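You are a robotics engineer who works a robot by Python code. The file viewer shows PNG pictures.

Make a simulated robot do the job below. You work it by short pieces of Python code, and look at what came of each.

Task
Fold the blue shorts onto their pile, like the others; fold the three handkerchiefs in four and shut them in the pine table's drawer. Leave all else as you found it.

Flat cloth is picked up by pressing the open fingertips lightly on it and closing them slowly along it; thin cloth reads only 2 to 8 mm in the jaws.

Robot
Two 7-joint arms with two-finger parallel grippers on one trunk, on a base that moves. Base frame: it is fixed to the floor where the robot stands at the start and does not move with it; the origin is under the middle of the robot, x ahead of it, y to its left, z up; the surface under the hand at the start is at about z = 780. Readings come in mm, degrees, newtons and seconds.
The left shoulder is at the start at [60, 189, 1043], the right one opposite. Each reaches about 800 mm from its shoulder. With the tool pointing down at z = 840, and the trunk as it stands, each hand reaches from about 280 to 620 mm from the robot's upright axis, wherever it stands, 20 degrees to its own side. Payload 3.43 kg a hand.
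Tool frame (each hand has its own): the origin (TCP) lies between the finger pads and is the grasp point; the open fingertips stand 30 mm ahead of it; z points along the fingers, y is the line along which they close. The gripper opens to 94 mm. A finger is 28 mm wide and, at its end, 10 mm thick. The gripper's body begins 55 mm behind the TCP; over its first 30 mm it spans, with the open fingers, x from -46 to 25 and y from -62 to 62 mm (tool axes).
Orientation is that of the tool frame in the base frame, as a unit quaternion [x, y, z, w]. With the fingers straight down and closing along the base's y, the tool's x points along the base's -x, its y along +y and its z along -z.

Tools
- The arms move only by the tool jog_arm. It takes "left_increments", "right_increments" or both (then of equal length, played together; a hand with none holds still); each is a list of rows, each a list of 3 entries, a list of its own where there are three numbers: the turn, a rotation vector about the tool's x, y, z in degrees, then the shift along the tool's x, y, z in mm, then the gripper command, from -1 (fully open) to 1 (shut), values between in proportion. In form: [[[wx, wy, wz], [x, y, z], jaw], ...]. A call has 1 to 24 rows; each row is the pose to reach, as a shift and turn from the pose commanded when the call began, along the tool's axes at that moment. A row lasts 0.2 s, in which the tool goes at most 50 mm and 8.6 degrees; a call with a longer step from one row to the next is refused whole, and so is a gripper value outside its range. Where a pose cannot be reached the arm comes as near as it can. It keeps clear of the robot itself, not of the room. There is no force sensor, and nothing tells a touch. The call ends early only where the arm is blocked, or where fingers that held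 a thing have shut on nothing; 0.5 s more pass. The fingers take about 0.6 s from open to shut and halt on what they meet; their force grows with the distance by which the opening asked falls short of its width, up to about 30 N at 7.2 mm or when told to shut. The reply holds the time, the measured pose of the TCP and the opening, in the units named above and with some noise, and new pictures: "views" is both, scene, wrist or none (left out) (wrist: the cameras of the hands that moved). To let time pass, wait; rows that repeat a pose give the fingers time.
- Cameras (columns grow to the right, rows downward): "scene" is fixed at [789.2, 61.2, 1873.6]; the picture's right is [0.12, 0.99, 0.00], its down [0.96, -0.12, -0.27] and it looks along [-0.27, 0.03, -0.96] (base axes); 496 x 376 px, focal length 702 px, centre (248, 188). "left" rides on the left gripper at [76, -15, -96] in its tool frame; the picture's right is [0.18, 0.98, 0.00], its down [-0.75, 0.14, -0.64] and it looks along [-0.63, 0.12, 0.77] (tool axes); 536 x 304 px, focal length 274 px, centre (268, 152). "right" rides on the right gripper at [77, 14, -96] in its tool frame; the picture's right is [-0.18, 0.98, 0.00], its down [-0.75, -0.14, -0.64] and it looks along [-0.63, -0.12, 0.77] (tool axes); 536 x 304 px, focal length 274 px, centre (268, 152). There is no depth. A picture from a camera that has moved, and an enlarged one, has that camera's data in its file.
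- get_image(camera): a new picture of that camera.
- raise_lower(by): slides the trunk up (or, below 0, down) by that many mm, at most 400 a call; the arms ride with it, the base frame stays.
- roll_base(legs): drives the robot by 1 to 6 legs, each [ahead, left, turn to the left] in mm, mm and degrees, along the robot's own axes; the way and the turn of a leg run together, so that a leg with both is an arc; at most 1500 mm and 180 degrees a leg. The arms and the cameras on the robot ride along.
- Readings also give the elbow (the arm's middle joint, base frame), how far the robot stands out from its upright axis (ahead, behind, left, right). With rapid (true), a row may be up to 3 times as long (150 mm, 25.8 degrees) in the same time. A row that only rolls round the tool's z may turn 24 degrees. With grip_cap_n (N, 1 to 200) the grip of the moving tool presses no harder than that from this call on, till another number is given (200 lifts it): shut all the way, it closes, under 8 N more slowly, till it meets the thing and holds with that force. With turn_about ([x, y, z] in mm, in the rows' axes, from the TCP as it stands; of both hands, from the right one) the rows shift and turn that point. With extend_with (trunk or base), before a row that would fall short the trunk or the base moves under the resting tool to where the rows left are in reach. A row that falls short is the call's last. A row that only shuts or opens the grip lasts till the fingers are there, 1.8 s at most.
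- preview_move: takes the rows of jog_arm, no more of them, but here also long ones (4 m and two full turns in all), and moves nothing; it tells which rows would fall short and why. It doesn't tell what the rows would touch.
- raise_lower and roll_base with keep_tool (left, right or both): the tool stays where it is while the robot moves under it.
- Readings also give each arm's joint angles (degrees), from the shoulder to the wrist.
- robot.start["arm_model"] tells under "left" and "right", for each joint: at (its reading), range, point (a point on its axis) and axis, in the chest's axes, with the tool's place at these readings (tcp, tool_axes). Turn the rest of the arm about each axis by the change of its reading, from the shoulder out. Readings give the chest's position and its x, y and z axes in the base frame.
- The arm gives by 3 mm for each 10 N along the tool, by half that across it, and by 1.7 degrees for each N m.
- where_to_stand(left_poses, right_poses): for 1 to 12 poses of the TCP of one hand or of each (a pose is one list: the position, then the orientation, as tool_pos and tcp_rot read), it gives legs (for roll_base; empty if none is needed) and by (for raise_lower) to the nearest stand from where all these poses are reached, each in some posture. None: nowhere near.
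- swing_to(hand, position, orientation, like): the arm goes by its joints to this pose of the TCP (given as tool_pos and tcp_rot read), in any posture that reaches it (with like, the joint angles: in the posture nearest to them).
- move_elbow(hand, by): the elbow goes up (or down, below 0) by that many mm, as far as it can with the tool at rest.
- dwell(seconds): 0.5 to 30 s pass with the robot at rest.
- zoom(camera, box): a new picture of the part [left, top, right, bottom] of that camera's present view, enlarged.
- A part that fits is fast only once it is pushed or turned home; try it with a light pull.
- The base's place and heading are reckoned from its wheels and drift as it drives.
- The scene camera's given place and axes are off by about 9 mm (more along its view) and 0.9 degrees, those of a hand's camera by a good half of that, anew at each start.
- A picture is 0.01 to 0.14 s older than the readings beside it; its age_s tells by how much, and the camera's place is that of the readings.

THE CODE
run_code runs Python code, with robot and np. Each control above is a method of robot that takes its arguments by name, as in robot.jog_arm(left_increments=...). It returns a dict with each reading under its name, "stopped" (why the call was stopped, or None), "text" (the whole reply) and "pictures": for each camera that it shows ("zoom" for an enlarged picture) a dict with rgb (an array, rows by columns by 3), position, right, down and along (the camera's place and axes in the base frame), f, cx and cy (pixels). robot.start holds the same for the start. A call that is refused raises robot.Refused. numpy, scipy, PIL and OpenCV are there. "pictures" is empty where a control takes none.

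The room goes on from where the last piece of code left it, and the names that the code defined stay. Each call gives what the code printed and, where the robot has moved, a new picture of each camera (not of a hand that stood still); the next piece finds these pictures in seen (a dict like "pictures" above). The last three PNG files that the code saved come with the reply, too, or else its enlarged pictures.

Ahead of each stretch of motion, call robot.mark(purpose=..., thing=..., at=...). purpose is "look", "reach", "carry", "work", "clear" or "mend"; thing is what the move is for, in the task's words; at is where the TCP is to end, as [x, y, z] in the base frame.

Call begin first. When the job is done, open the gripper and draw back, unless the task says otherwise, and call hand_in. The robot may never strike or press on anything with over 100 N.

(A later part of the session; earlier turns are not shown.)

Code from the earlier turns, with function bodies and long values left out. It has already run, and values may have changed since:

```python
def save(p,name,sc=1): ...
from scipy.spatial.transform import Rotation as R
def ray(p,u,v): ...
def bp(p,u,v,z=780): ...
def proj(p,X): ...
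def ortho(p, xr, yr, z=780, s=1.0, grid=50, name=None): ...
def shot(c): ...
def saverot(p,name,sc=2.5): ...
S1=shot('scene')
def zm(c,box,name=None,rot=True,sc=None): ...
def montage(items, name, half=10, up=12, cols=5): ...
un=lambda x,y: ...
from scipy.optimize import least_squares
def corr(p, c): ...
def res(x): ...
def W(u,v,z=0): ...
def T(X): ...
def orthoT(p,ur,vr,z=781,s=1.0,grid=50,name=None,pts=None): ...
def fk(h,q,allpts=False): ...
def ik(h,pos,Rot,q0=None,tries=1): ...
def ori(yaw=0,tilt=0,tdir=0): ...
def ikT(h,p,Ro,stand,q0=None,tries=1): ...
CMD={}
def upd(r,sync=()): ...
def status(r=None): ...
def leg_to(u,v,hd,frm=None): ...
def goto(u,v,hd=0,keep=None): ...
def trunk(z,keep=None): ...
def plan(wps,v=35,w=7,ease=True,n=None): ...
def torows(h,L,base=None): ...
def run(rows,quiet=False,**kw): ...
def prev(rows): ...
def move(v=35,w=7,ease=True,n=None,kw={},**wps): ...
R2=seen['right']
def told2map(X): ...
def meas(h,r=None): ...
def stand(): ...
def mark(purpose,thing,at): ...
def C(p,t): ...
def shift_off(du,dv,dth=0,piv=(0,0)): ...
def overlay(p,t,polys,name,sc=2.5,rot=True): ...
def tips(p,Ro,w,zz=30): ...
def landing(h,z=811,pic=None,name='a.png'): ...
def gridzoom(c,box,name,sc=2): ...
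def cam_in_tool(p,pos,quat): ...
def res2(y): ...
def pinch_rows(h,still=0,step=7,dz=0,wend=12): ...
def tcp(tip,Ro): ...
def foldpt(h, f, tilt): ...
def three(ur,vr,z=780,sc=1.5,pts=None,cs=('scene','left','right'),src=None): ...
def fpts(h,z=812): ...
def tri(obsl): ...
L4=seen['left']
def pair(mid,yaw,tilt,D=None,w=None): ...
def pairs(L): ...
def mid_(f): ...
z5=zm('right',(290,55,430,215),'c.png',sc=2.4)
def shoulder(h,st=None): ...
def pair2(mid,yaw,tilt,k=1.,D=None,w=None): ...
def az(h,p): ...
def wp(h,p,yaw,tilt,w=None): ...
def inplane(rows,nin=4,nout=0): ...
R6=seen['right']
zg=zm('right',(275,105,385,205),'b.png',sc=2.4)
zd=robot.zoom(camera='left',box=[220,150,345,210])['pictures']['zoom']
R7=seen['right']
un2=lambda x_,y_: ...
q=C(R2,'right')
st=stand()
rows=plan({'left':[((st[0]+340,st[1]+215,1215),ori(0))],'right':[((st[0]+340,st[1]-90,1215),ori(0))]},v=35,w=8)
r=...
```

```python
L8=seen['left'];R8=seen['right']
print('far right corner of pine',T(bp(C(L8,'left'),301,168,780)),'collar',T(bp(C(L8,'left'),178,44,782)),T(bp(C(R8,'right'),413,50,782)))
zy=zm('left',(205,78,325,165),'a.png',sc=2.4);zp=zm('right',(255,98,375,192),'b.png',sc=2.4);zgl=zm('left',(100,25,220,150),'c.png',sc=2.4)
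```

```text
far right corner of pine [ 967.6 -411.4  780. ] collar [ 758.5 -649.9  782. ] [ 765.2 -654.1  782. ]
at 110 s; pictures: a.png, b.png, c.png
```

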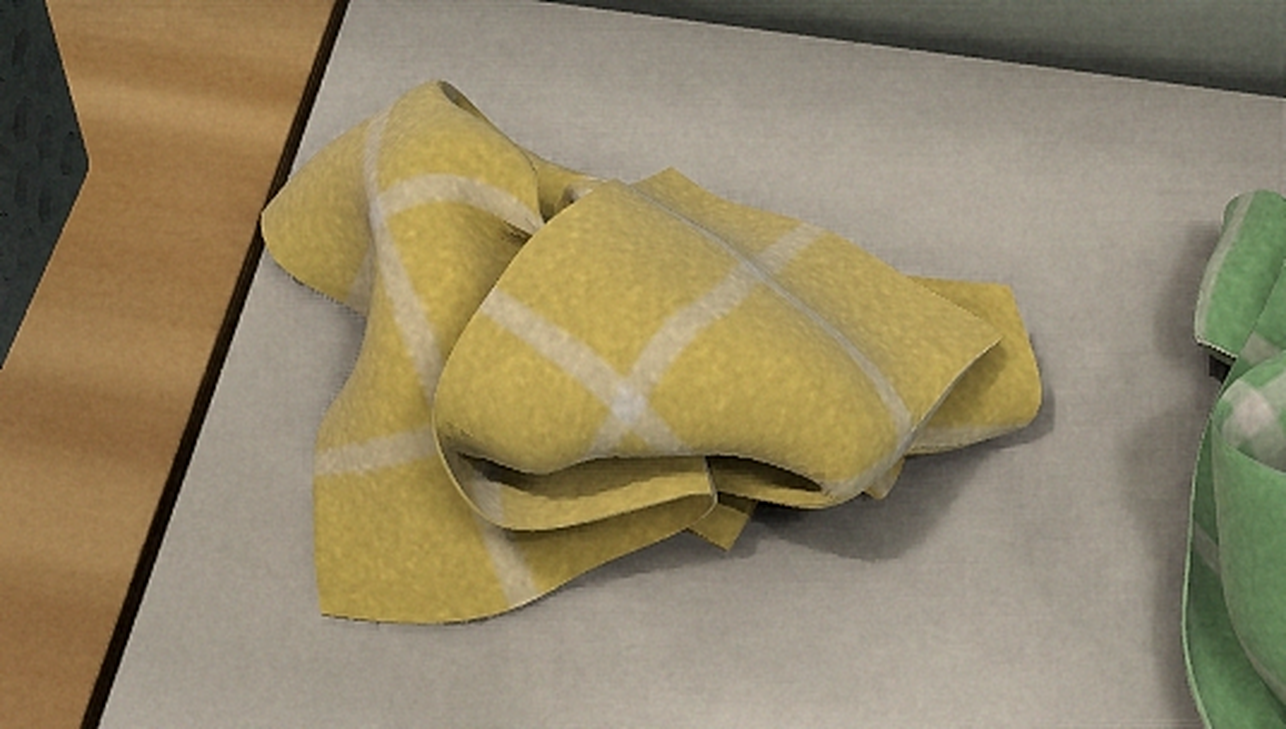

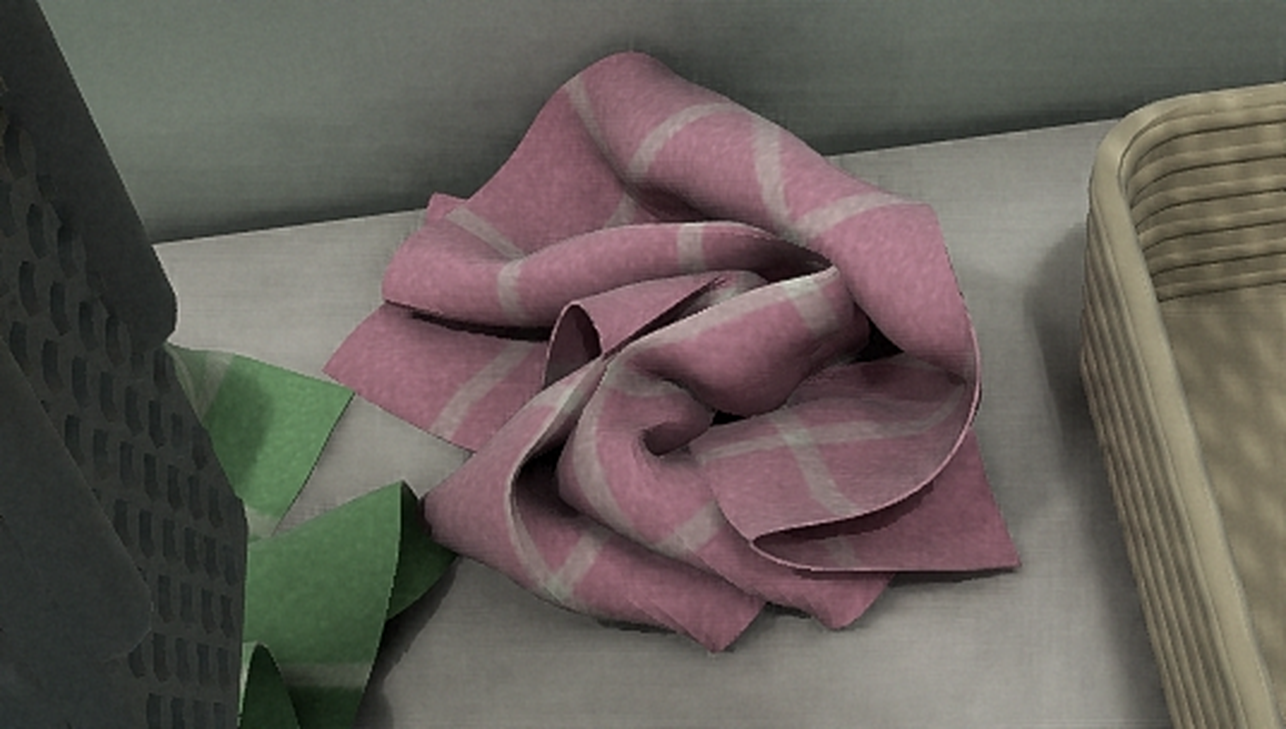

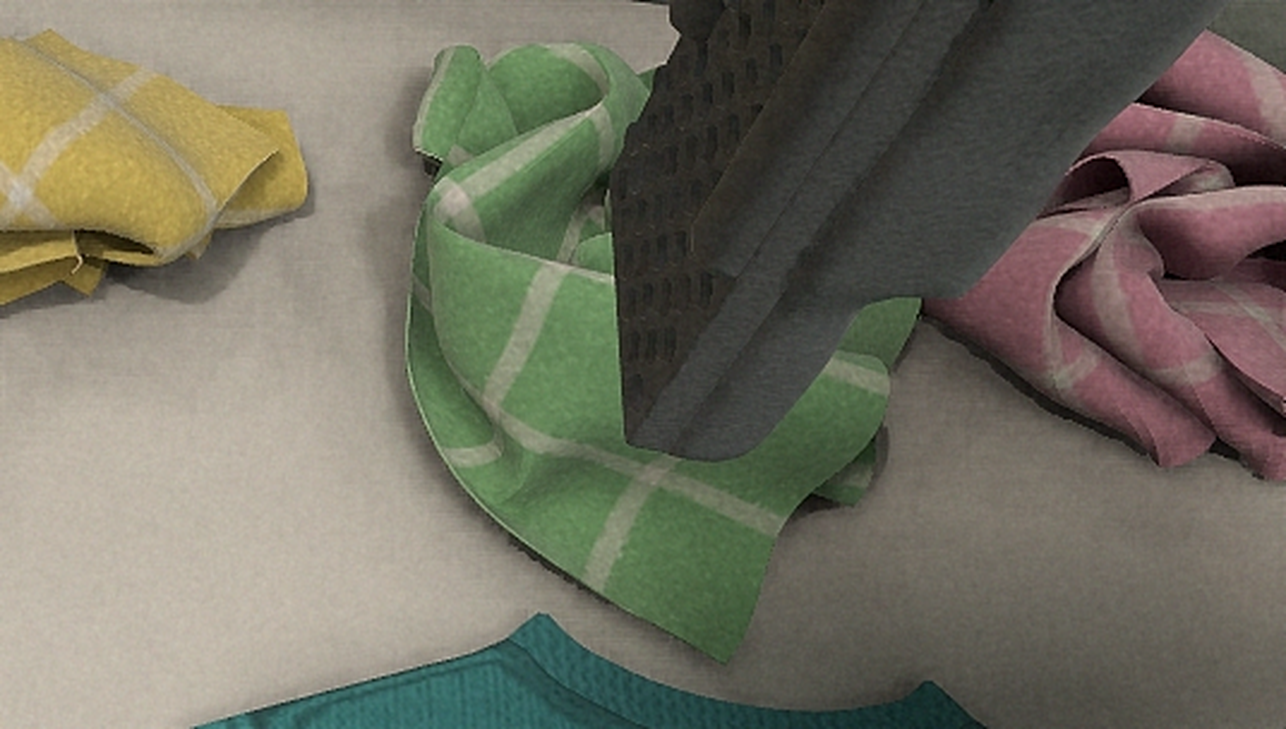

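```python
shift_off(-8,3)
def zp_(p,x_,y_,sc,rot=True):
    Hh,Ww=p['rgb'].shape[:2]
    return (Ww-x_/sc,Hh-y_/sc) if rot else (x_/sc,y_/sc)
q=C(zy,'left')
Pc=T(bp(q,*zp_(zy,321,615,2.4),782));e1=T(bp(q,*zp_(zy,315,465,2.4),784));e2=T(bp(q,*zp_(zy,515,607,2.4),786));xx=T(bp(q,*zp_(zy,455,435,2.4),786))
print(Pc,e1,e2,xx)
def unit(a): a=np.array(a,float);return a/np.linalg.norm(a)
def azv(a): return np.array([np.cos(np.radians(a)),np.sin(np.radians(a)),0])
dg=unit(unit((e1-Pc)*[1,1,0])+unit((e2-Pc)*[1,1,0]));ad=np.degrees(np.arctan2(dg[1],dg[0]));print(ad)
g=Pc+dg*24;g[2]=840
rows=plan({'left':[(g+[-25,-15,70],ori(ad+90-8),50),(g,ori(ad+90),40)]},v=[35,22])
r=prev(rows);mark('reach','yellow handkerchief',g)
if 'every row' in r['text']: run(rows);landing('left',811,shot('left'))
```

```text
[ 790.6 -449.8  782. ] [ 821.8 -440.2  784. ] [ 797.1 -486.7  786. ] [ 832.8 -466.6  786. ]
-31.433001542140076
13 rows: every row is in reach
t 113.3 stand [ 327.2 -753.4    0.5 1279.6]
left [ 810.6 -462.6  839.2] err [-0.5 -0.2 -0.8] rot err 0.3 w 40.0 q [12.6 74.1 16.  70.1  0.1 19.9 45.3]
right [ 666.9 -840.3 1085.5] err [ 0.2  0.2 -0.3] rot err 0.0 w 93.2 q [-19.3  16.5  21.9 122.3  -0.6  19.2  20.5]
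at 113 s; pictures: scene, left, a.png
```

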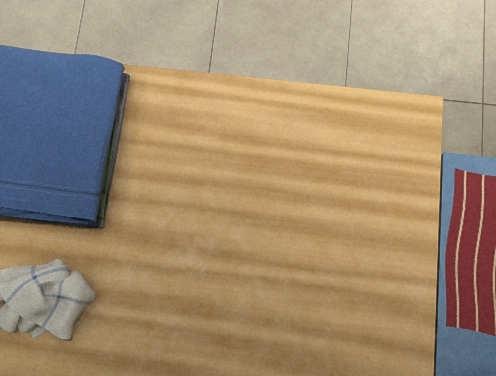

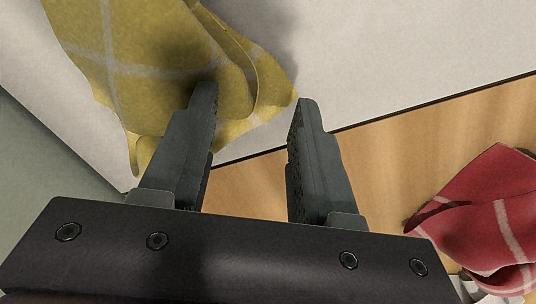

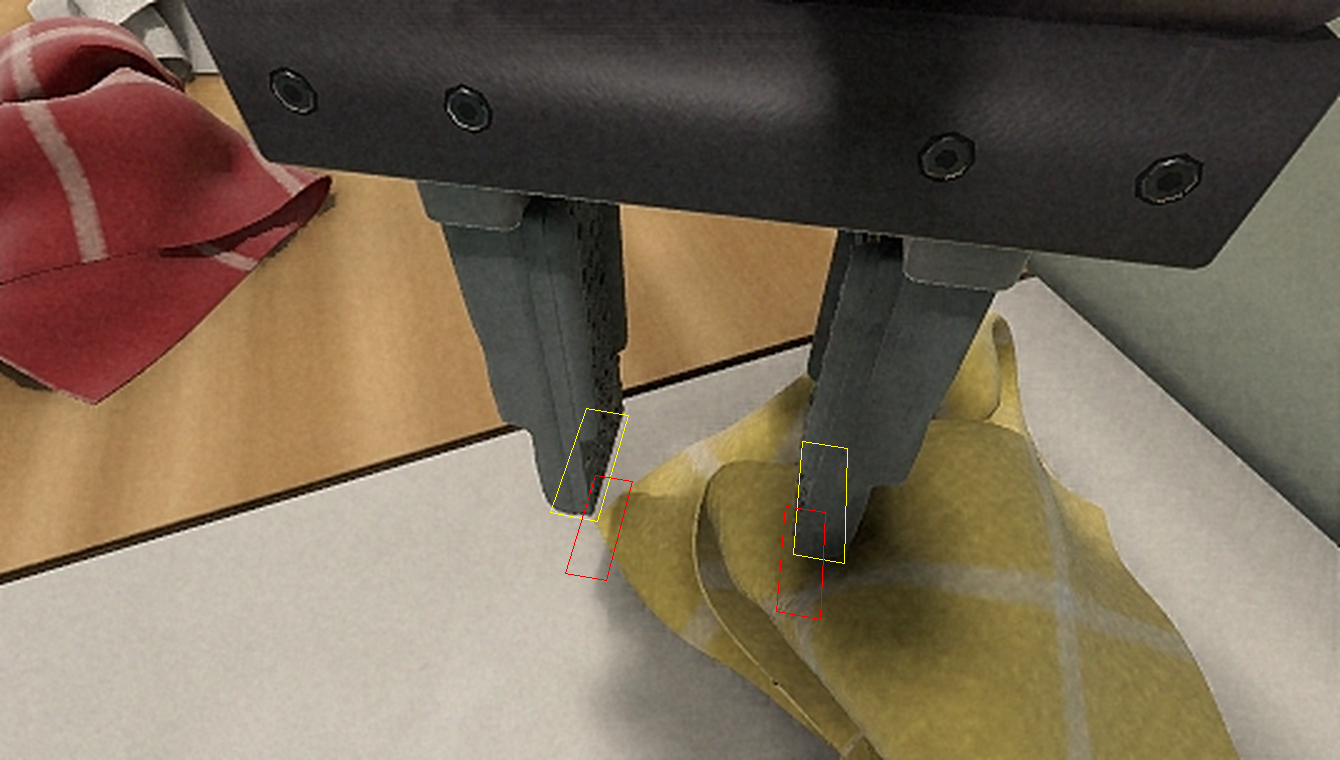

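```python
z9=zm('left',(200,30,330,150),'a.png',sc=2.4)
q9=C(z9,'left');orthoT(q9,(760,900),(-540,-390),z=783,s=6,name='b.png',grid=10);orthoT(C(zy,'left'),(760,900),(-540,-390),z=783,s=6,name='c.png',grid=10)
```

```text
at 113 s; pictures: a.png, b.png, c.png
```

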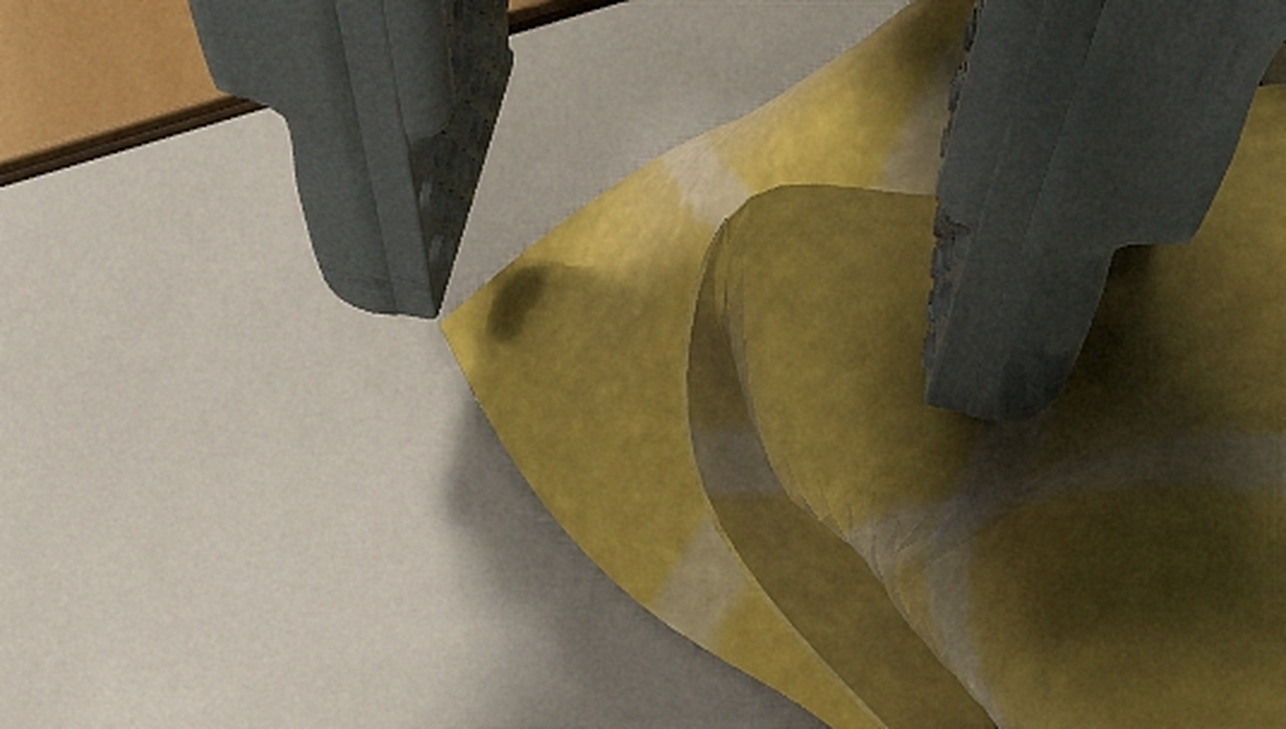

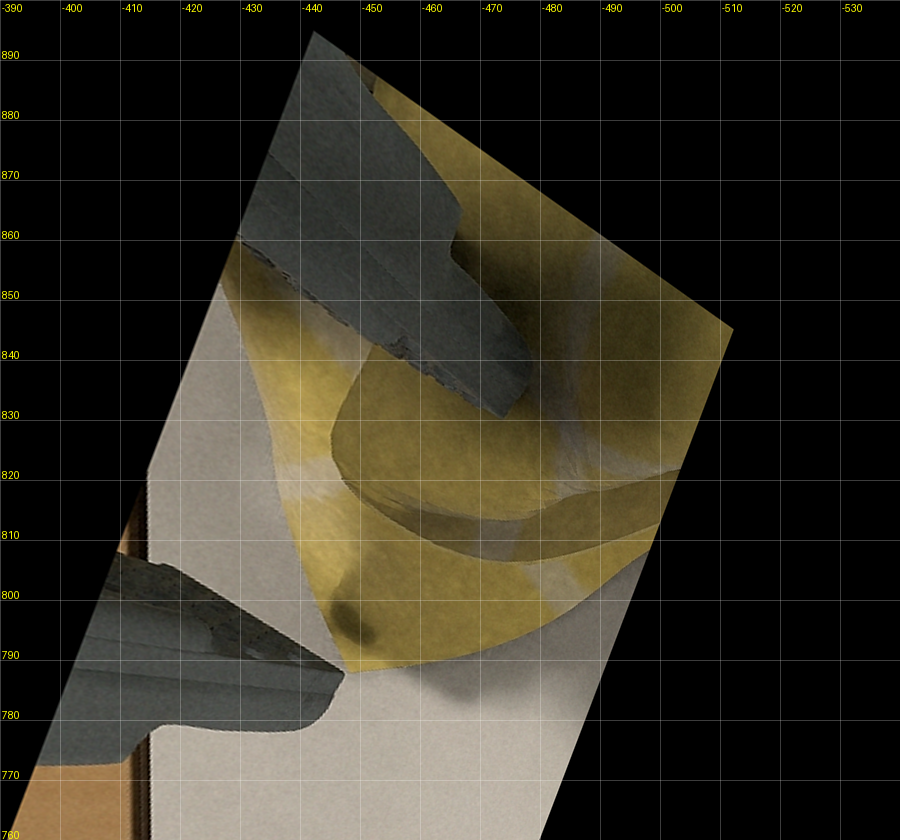

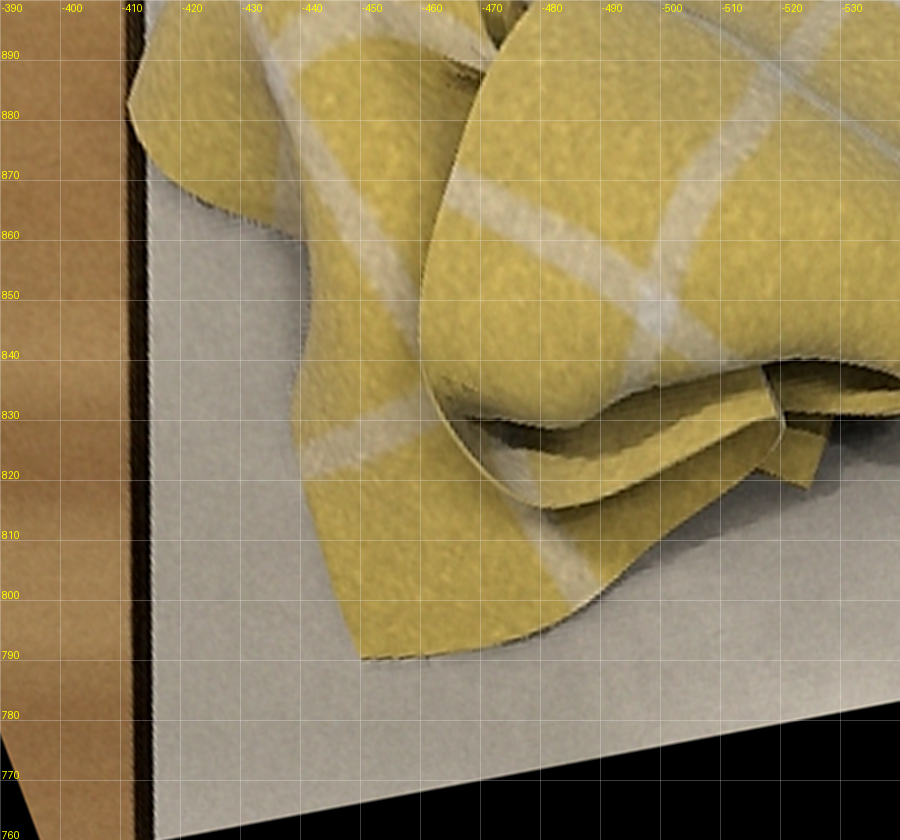

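```python
g=np.array([806,-448.5,0]);oY=ori(98)
mark('reach','yellow handkerchief',g+[0,0,808])
r=move(v=[20,12,6],left=[(g+[0,0,838],ori(88),32),(g+[0,0,818],oY,32),(g+[0,0,808],)])
z=zm('left',(200,40,330,150),'a.png',sc=2)
```

```text
t 115.5 stand [ 327.1 -753.5    0.5 1279.8]
left [ 806.3 -448.2  811. ] err [0.3 0.3 3. ] rot err 0.4 w 30.7 q [14.7 79.7 15.5 64.9  0.7 19.9 82. ]
right [ 666.5 -841.  1085.9] err [-0.3 -0.5  0.1] rot err 0.0 w 93.2 q [-19.2  16.6  21.9 122.2  -0.6  19.2  20.4]
at 116 s; pictures: scene, left, a.png
```

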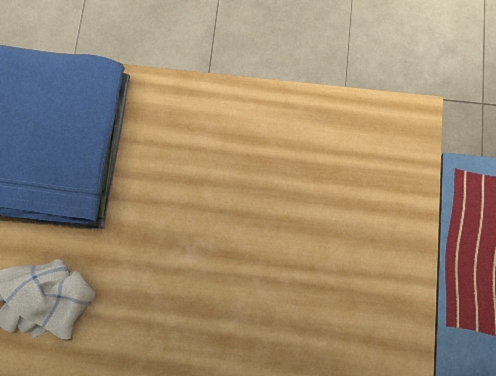

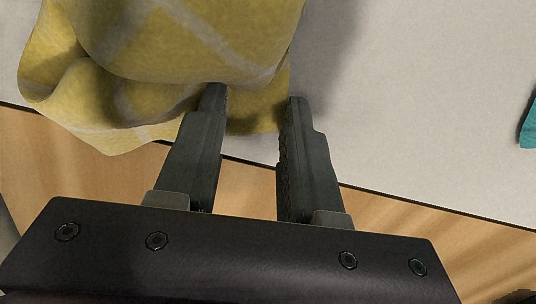

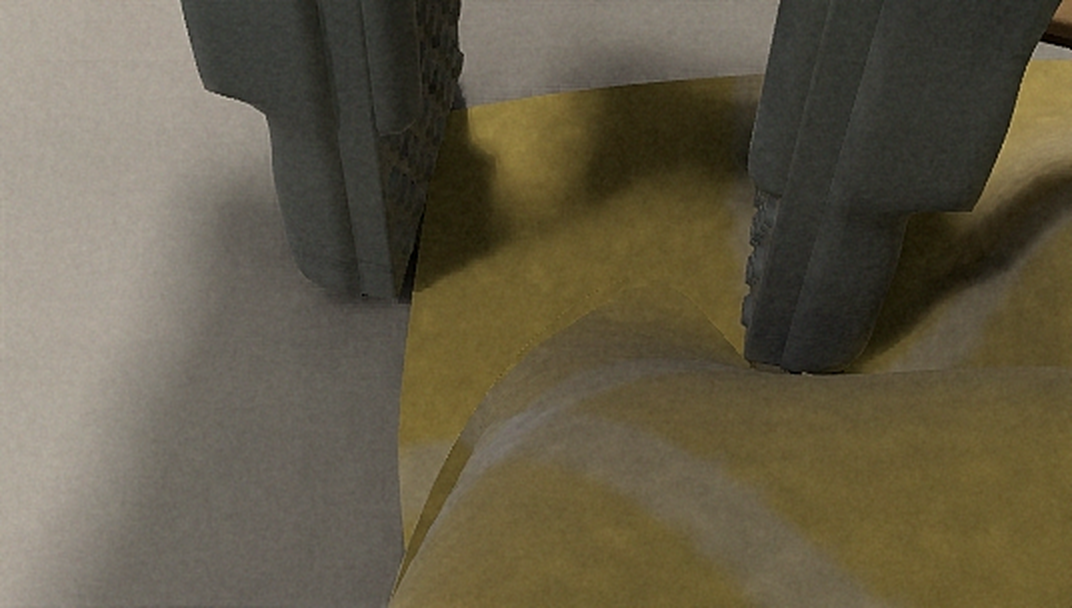

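```python
r=run({'left':pinch_rows('left',0,step=6,dz=.7)})
z=zm('left',(200,40,330,150),'a.png',sc=2)
mark('carry','yellow handkerchief',(790,-445,880))
p=CMD['left'][0];r=move(v=18,left=[(p+[-3,2,25],),(p+[-15,4,70],)])
z=zm('left',(160,0,370,150),'b.png',sc=2)
```

```text
t 122.4 stand [ 327.2 -753.4    0.5 1279.5]
left [ 807.4 -448.7  811.3] err [ 1.4 -0.2  2.6] rot err 0.2 w 2.6 q [14.5 79.5 15.6 65.1  0.  19.5 83.1]
right [ 667.1 -840.9 1085.7] err [ 0.3 -0.3 -0.1] rot err 0.1 w 93.2 q [-19.1  16.6  21.8 122.2  -0.6  19.3  20.4]
t 124.0 stand [ 327.2 -753.4    0.5 1279.4]
left [ 791.2 -444.4  877.4] err [ 0.2  0.1 -1.3] rot err 0.1 w 2.2 q [15.6 64.5 19.3 78.5 -0.4 17.5 82.3]
right [ 667.4 -840.4 1085.7] err [ 0.6  0.1 -0.1] rot err 0.0 w 93.2 q [-19.2  16.5  21.8 122.2  -0.6  19.3  20.4]
at 124 s; pictures: scene, left, a.png, b.png
```

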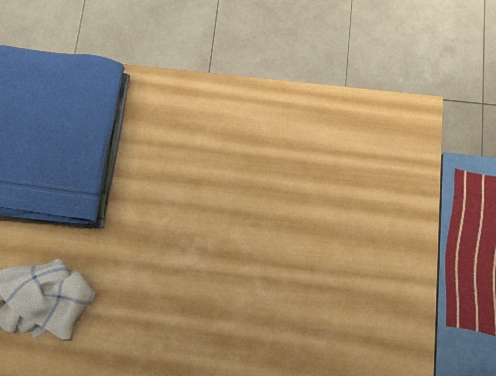

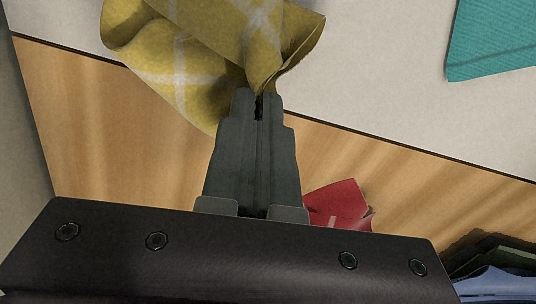

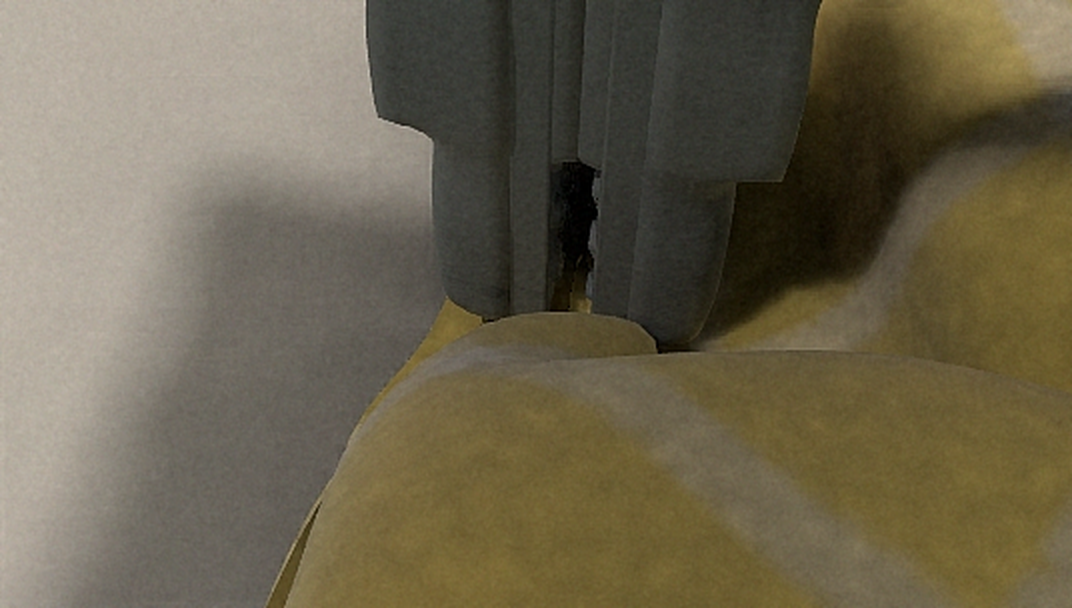

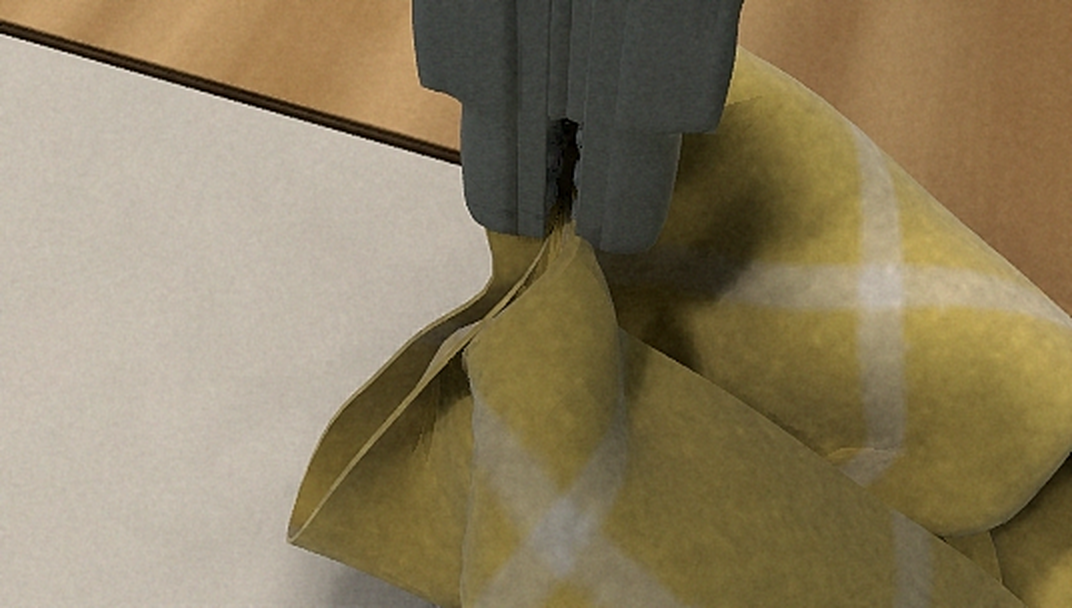

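```python
rows=plan({'left':[((785,-450,1040),ori(95)),((740,-520,1170),ori(92)),((680,-600,1230),ori(90))],
           'right':[((668,-870,1120),ori(30,5,90)),((672,-900,1170),ori(60,12,90)),((680,-900,1200),ori(90,22,90))]},v=30)
r=prev(rows);mark('carry','yellow handkerchief',(680,-600,1230))
if 'every row' in r['text']: run(rows);saverot(shot('right'),'a.png')
```

```text
17 rows: every row is in reach
t 127.9 stand [ 327.2 -753.4    0.5 1279.4]
left [ 679.  -600.6 1229.5] err [-1.  -0.6 -0.5] rot err 0.3 w 2.2 q [ -8.1   0.8  11.1 119.1  -0.3  49.   97.9]
right [ 680.5 -900.9 1199.4] err [ 0.5 -0.9 -0.6] rot err 0.4 w 93.2 q [   8.1    0.1   21.8  117.5   30.4   47.8 -119.4]
at 128 s; pictures: scene, right, left, a.png
```

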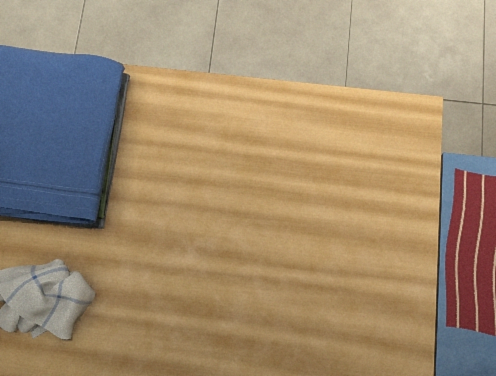

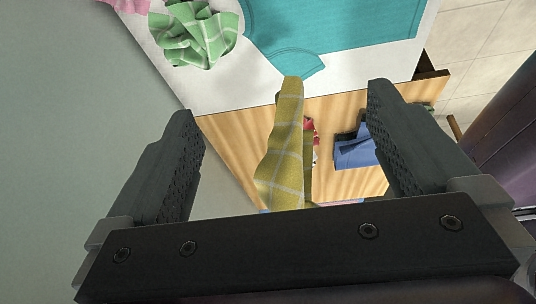

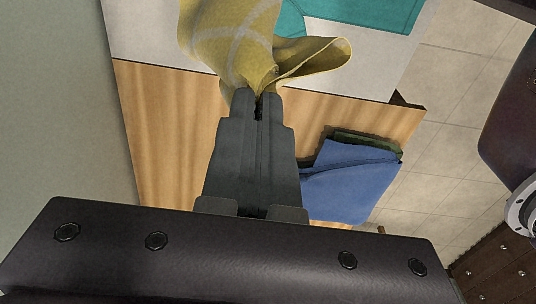

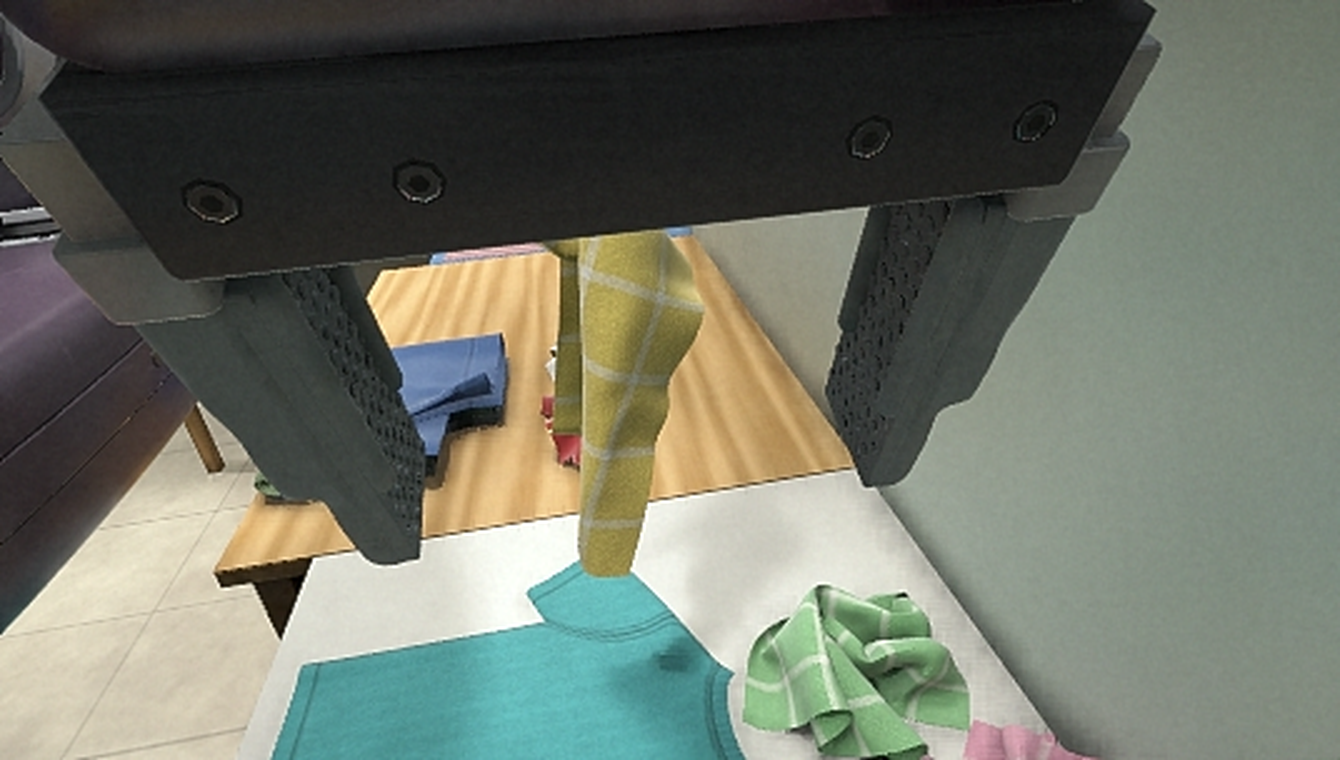

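```python
def bpv(q,uv,axis,val):
    o,d=ray(q,*uv);o=T(o);d=T(d);return o+d*(val-o[axis])/d[axis]
R9=seen['right'];q=C(R9,'right')
for uv in[(293,75),(291,95),(288,123),(286,152),(280,185),(310,131)]:print(bpv(q,uv,1,-610))
z=zm('right',(230,65,350,215),'a.png',sc=2.6);zg2=zm('right',(135,0,255,80),'b.png',sc=2.2);z=zm('left',(165,0,365,120),'c.png',sc=2.2)
```

```text
[ 664.9 -610.   871.4]
[ 674.1 -610.   920.5]
[ 686.1 -610.   982.4]
[ 695.4 -610.  1040. ]
[ 710.6 -610.  1097.4]
[ 650.5 -610.  1005.8]
at 132 s; pictures: a.png, b.png, c.png
```

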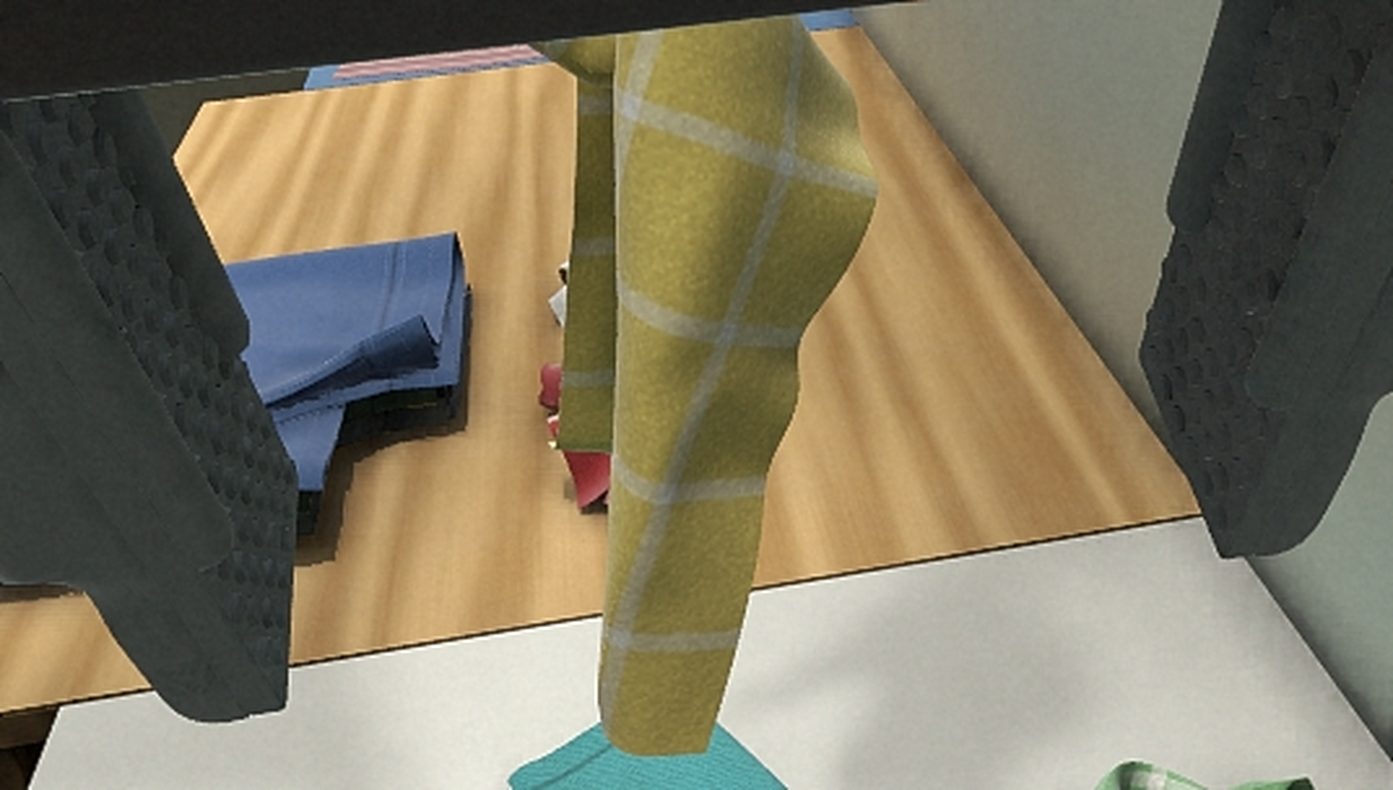

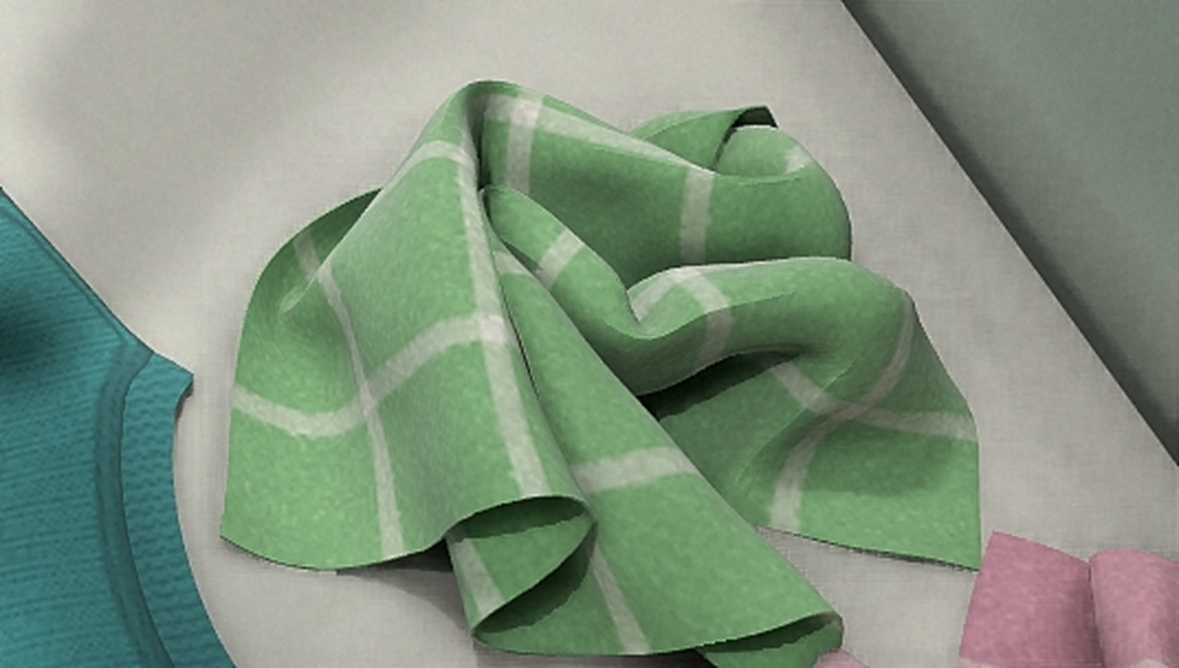

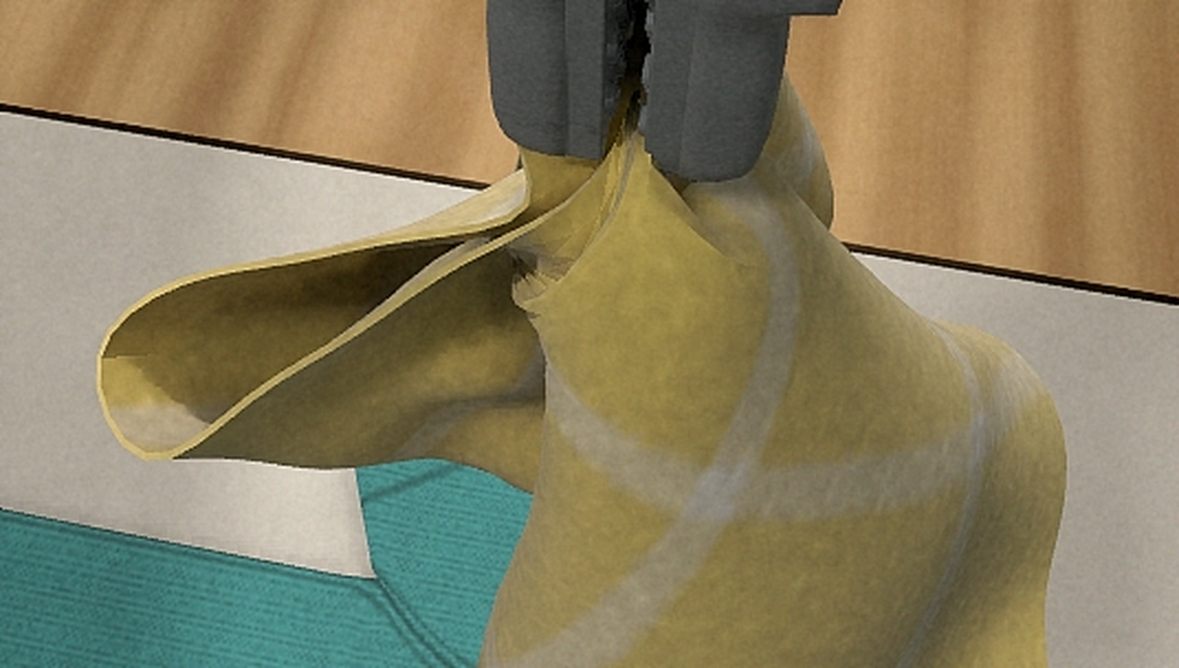

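```python
def route(pts):
    st=stand();legs=[]
    for p in pts:
        legs.append(leg_to(*p,frm=st));st=np.array([p[0],p[1],p[2],0])
    r=robot.roll_base(legs=legs);upd(r,('left','right'));status(r);return r
mark('carry','yellow handkerchief',(350,400,1230))
r=route([(-30,-735,0),(-20,240,0)])
```

```text
t 138.8 stand [ -23.7  287.1    0.2 1279.3]
left [ 330.8  433.7 1229.9] err [0. 0. 0.] rot err 0.0 w 2.2 q [ -8.1   0.9  11.1 119.   -0.1  49.1  97.8]
right [ 329.4  133.5 1199.3] err [0. 0. 0.] rot err 0.0 w 93.2 q [   8.1    0.1   21.8  117.5   30.3   47.9 -119.7]
at 139 s; pictures: scene, right, left
```

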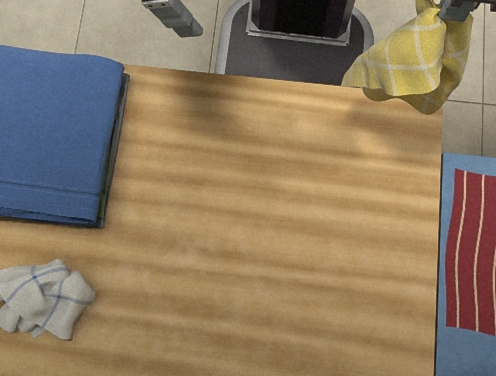

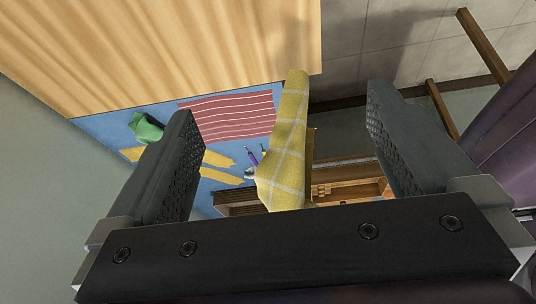

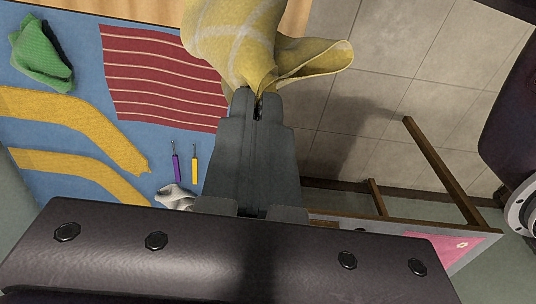

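```python
def register(ob,apply=True,sth=1.0):
    A=np.array([T(bp(C(p,t),*uv,X[2])) for p,t,uv,X in ob])[:,:2];B=np.array([X for *_,X in ob])[:,:2];pv=A.mean(0)
    def f(x_):
        Rz=R.from_euler('z',x_[2],degrees=True).as_matrix()[:2,:2];return np.r_[(((A-pv)@Rz.T+pv+x_[:2]-B)/3).ravel(),x_[2]/sth]
    so=least_squares(f,[0,0,0]);print('shift',so.x,'resid',so.fun[:-1]*3)
    if apply: shift_off(so.x[0],so.x[1],so.x[2],pv)
LM={'F':(382.8,547.5,779),'G':(643.1,542.2,779),'F2':(385.2,766.8,779),'TC':(260.5,522.5,779),'G2':(640,762,779)}
Ls=seen['left'];Rs=seen['right']
montage([('G',Ls,(99,24)),('G2',Ls,(113,119)),('TC',Rs,(322,74)),('F',Rs,(272,90)),('G',Rs,(177,105))],'c.png')
zs=zm('scene',(330,0,496,125),'a.png',sc=2.4);zr=zm('right',(230,60,350,215),'b.png',sc=2.6)
```

```text
at 142 s; pictures: c.png, a.png, b.png
```

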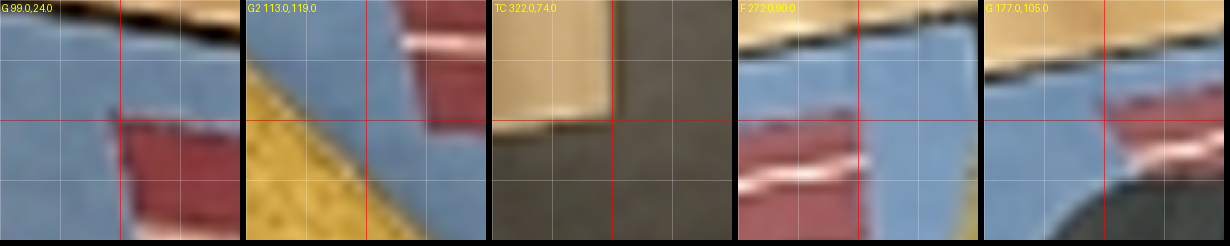

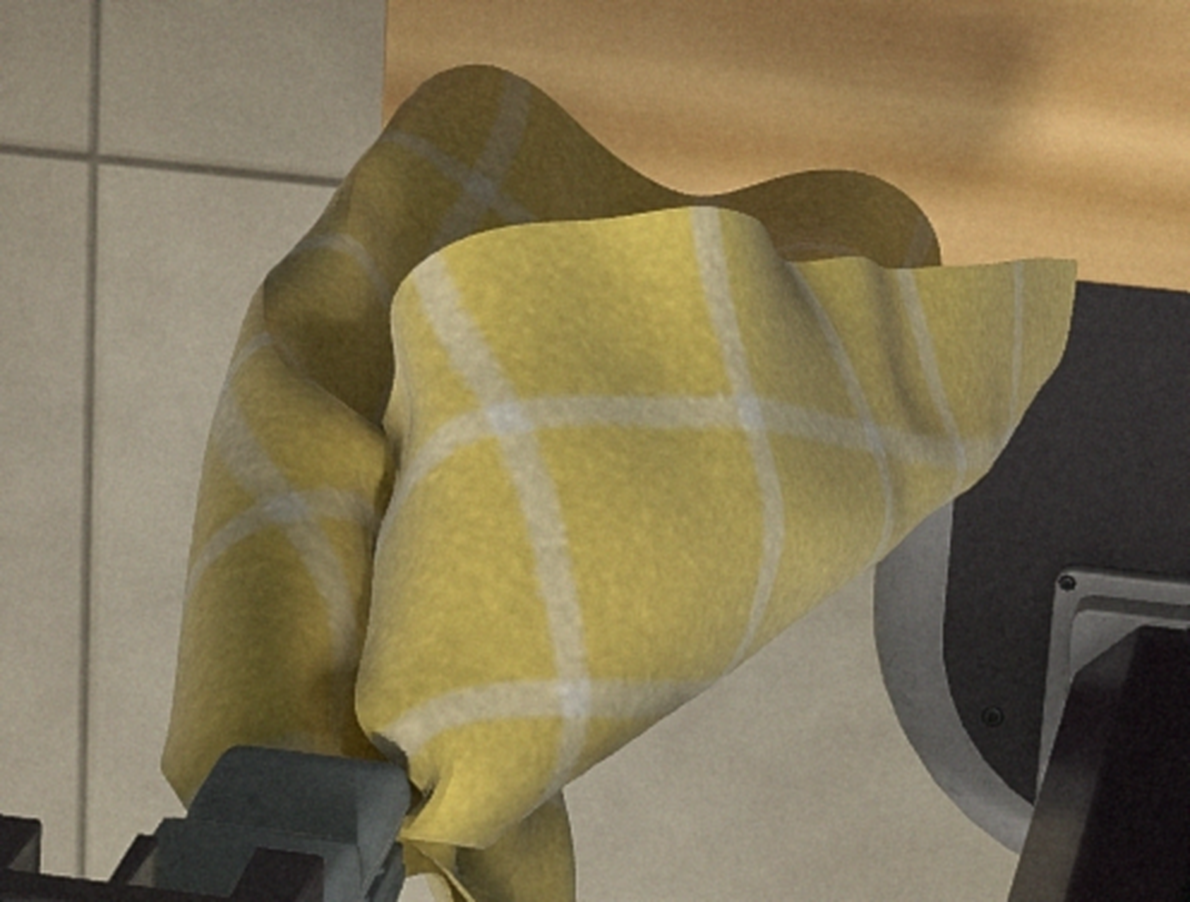

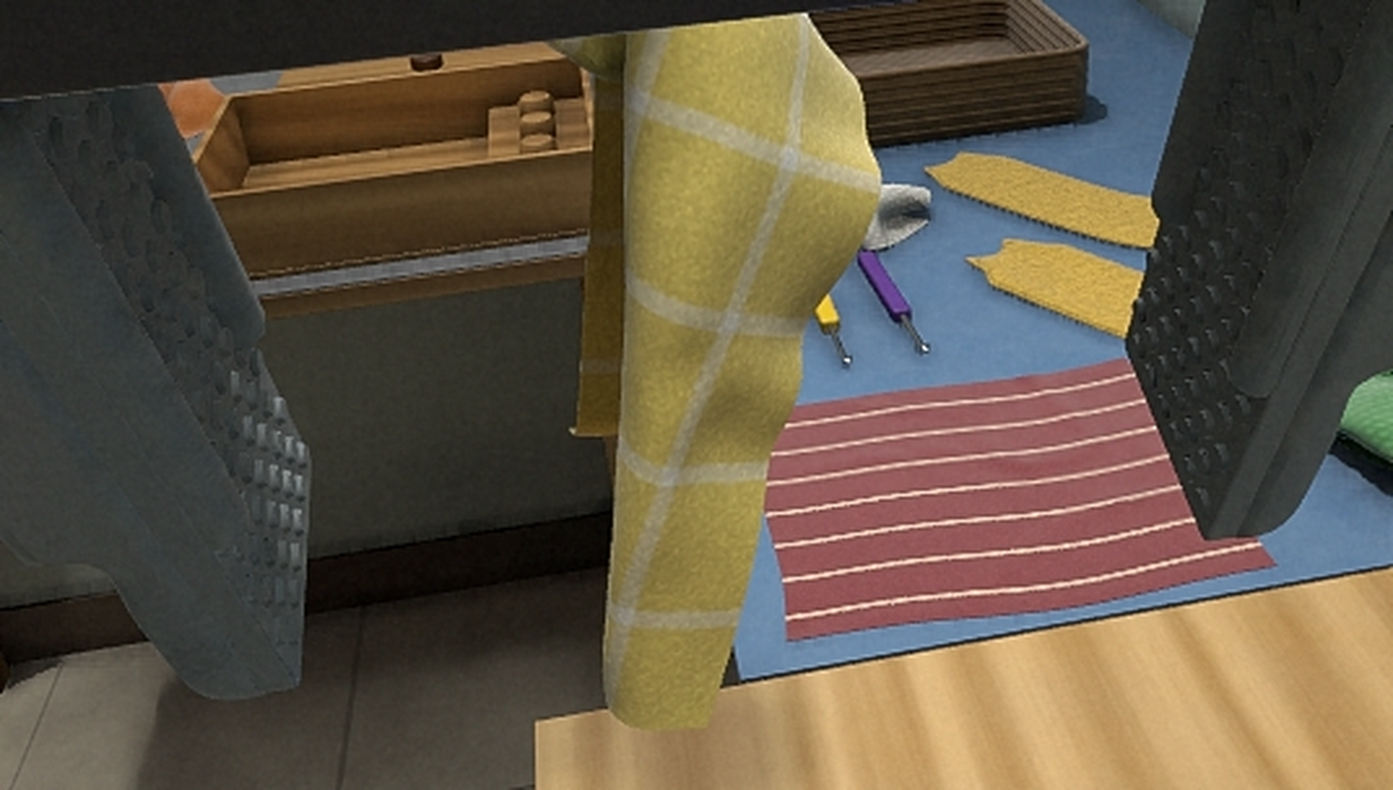

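```python
register([(Ls,'left',(98,23.3),LM['G']),(Rs,'right',(322.2,73.8),LM['TC']),(Rs,'right',(271.8,89.2),LM['F']),(Rs,'right',(176.2,103.6),LM['G'])])
print(T(bp(C(Ls,'left'),118,120,779)));status()
qs=C(zs,'scene');qr=C(zr,'right')
def tri2(a,b): return tri([(qs,zp_(zs,*a,2.4)),(qr,zp_(zr,*b,2.6))])
print('S',tri2((1076,261),(709,727)))
for a,b in[((1019,262),(738,618)),((906,269),(766,471)),((797,264),(806,326)),((706,207),(880,186)),((745,410),(791,160))]:print(tri2(a,b))
for z in(900,920,940):print('R?',bpv(qr,zp_(zr,572,432,2.6),2,z))
```

```text
shift [ 16.9 -13.6  -0.9] resid [-2.5  7.7 -2.2  0.1  4.2 -2.   0.5 -5.7]
[645.2 772.1 779. ]
t 138.8 stand [ -10.8  280.9   -0.6 1279.3]
left [ 345.9  422.2 1229.9] err [ 0. -0.  0.] rot err 0.0 w 2.2 q [ -8.1   0.9  11.1 119.   -0.1  49.1  97.8]
right [ 340.   122.  1199.3] err [-0.  0.  0.] rot err 0.0 w 93.2 q [   8.1    0.1   21.8  117.5   30.3   47.9 -119.7]
S (array([336.4, 338.5, 937.7]), [array([-1.1,  1.8]), array([1.1, 0.6])])
(array([350.2, 345.8, 973. ]), [array([-0.7,  1.2]), array([0.7, 0.3])])
(array([ 364.9,  361.7, 1014.7]), [array([-0.6,  1. ]), array([0.6, 0.3])])
(array([ 382.3,  374.9, 1055.7]), [array([-0.9,  1.5]), array([0.8, 0.4])])
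(array([ 408.6,  384.2, 1094.1]), [array([-1.3,  2.3]), array([1.2, 0.6])])
(array([ 380.7,  372.3, 1111.2]), [array([-1.5,  3.1]), array([1.7, 0.8])])
R? [296.7 579.7 900. ]
R? [298.6 548.3 920. ]
R? [300.4 516.9 940. ]
at 142 s; pictures: none, as the robot has not moved
```

```python
rows=plan({'left':[((350,350,1150),ori(65)),((365,300,1075),ori(45)),((450,290,985),ori(45,6)),((550,290,900),ori(45,15)),((625,290,845),ori(45,25))],
           'right':[((335,60,1160),ori(60,12,90)),((330,20,1110),ori(30,0)),((325,10,1060),ori(10)),((320,10,1020),ori(0)),((320,10,1000),ori(0))]},v=[30,28,24,24,20])
r=prev(rows);mark('work','yellow handkerchief',(625,290,845))
if 'every row' in r['text']: run(rows)
def top(ur=(250,760),vr=(20,540),name='a.png',s=2.4,z=781,pts=None,grid=50):
    cs=np.array([W(a,b,z) for a in ur for b in vr]);uv,_=proj(C(S1,'scene'),cs)
    box=[max(0,int(uv[:,0].min())),max(0,int(uv[:,1].min())),min(496,int(uv[:,0].max())+1),min(376,int(uv[:,1].max())+1)]
    p=robot.zoom(camera='scene',box=box)['pictures']['zoom'];orthoT(C(p,'scene'),ur,vr,z=z,s=s,name=name,pts=pts,grid=grid);return p
zt=top((260,720),(80,500),s=2.6)
```

```text
26 rows: every row is in reach
t 149.2 stand [ -10.8  280.8   -0.6 1279.6]
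left [625.5 291.2 844.5] err [ 0.5  1.2 -0.5] rot err 0.3 w 2.2 q [-19.3  92.5   8.5  36.7 -25.3  20.2  87. ]
right [321.4  11.9 999.5] err [ 1.4  1.9 -0.5] rot err 0.4 w 93.2 q [ 15.5  24.6  36.  113.9   3.5   5.2 -19.6]
at 149 s; pictures: scene, right, left, a.png
```

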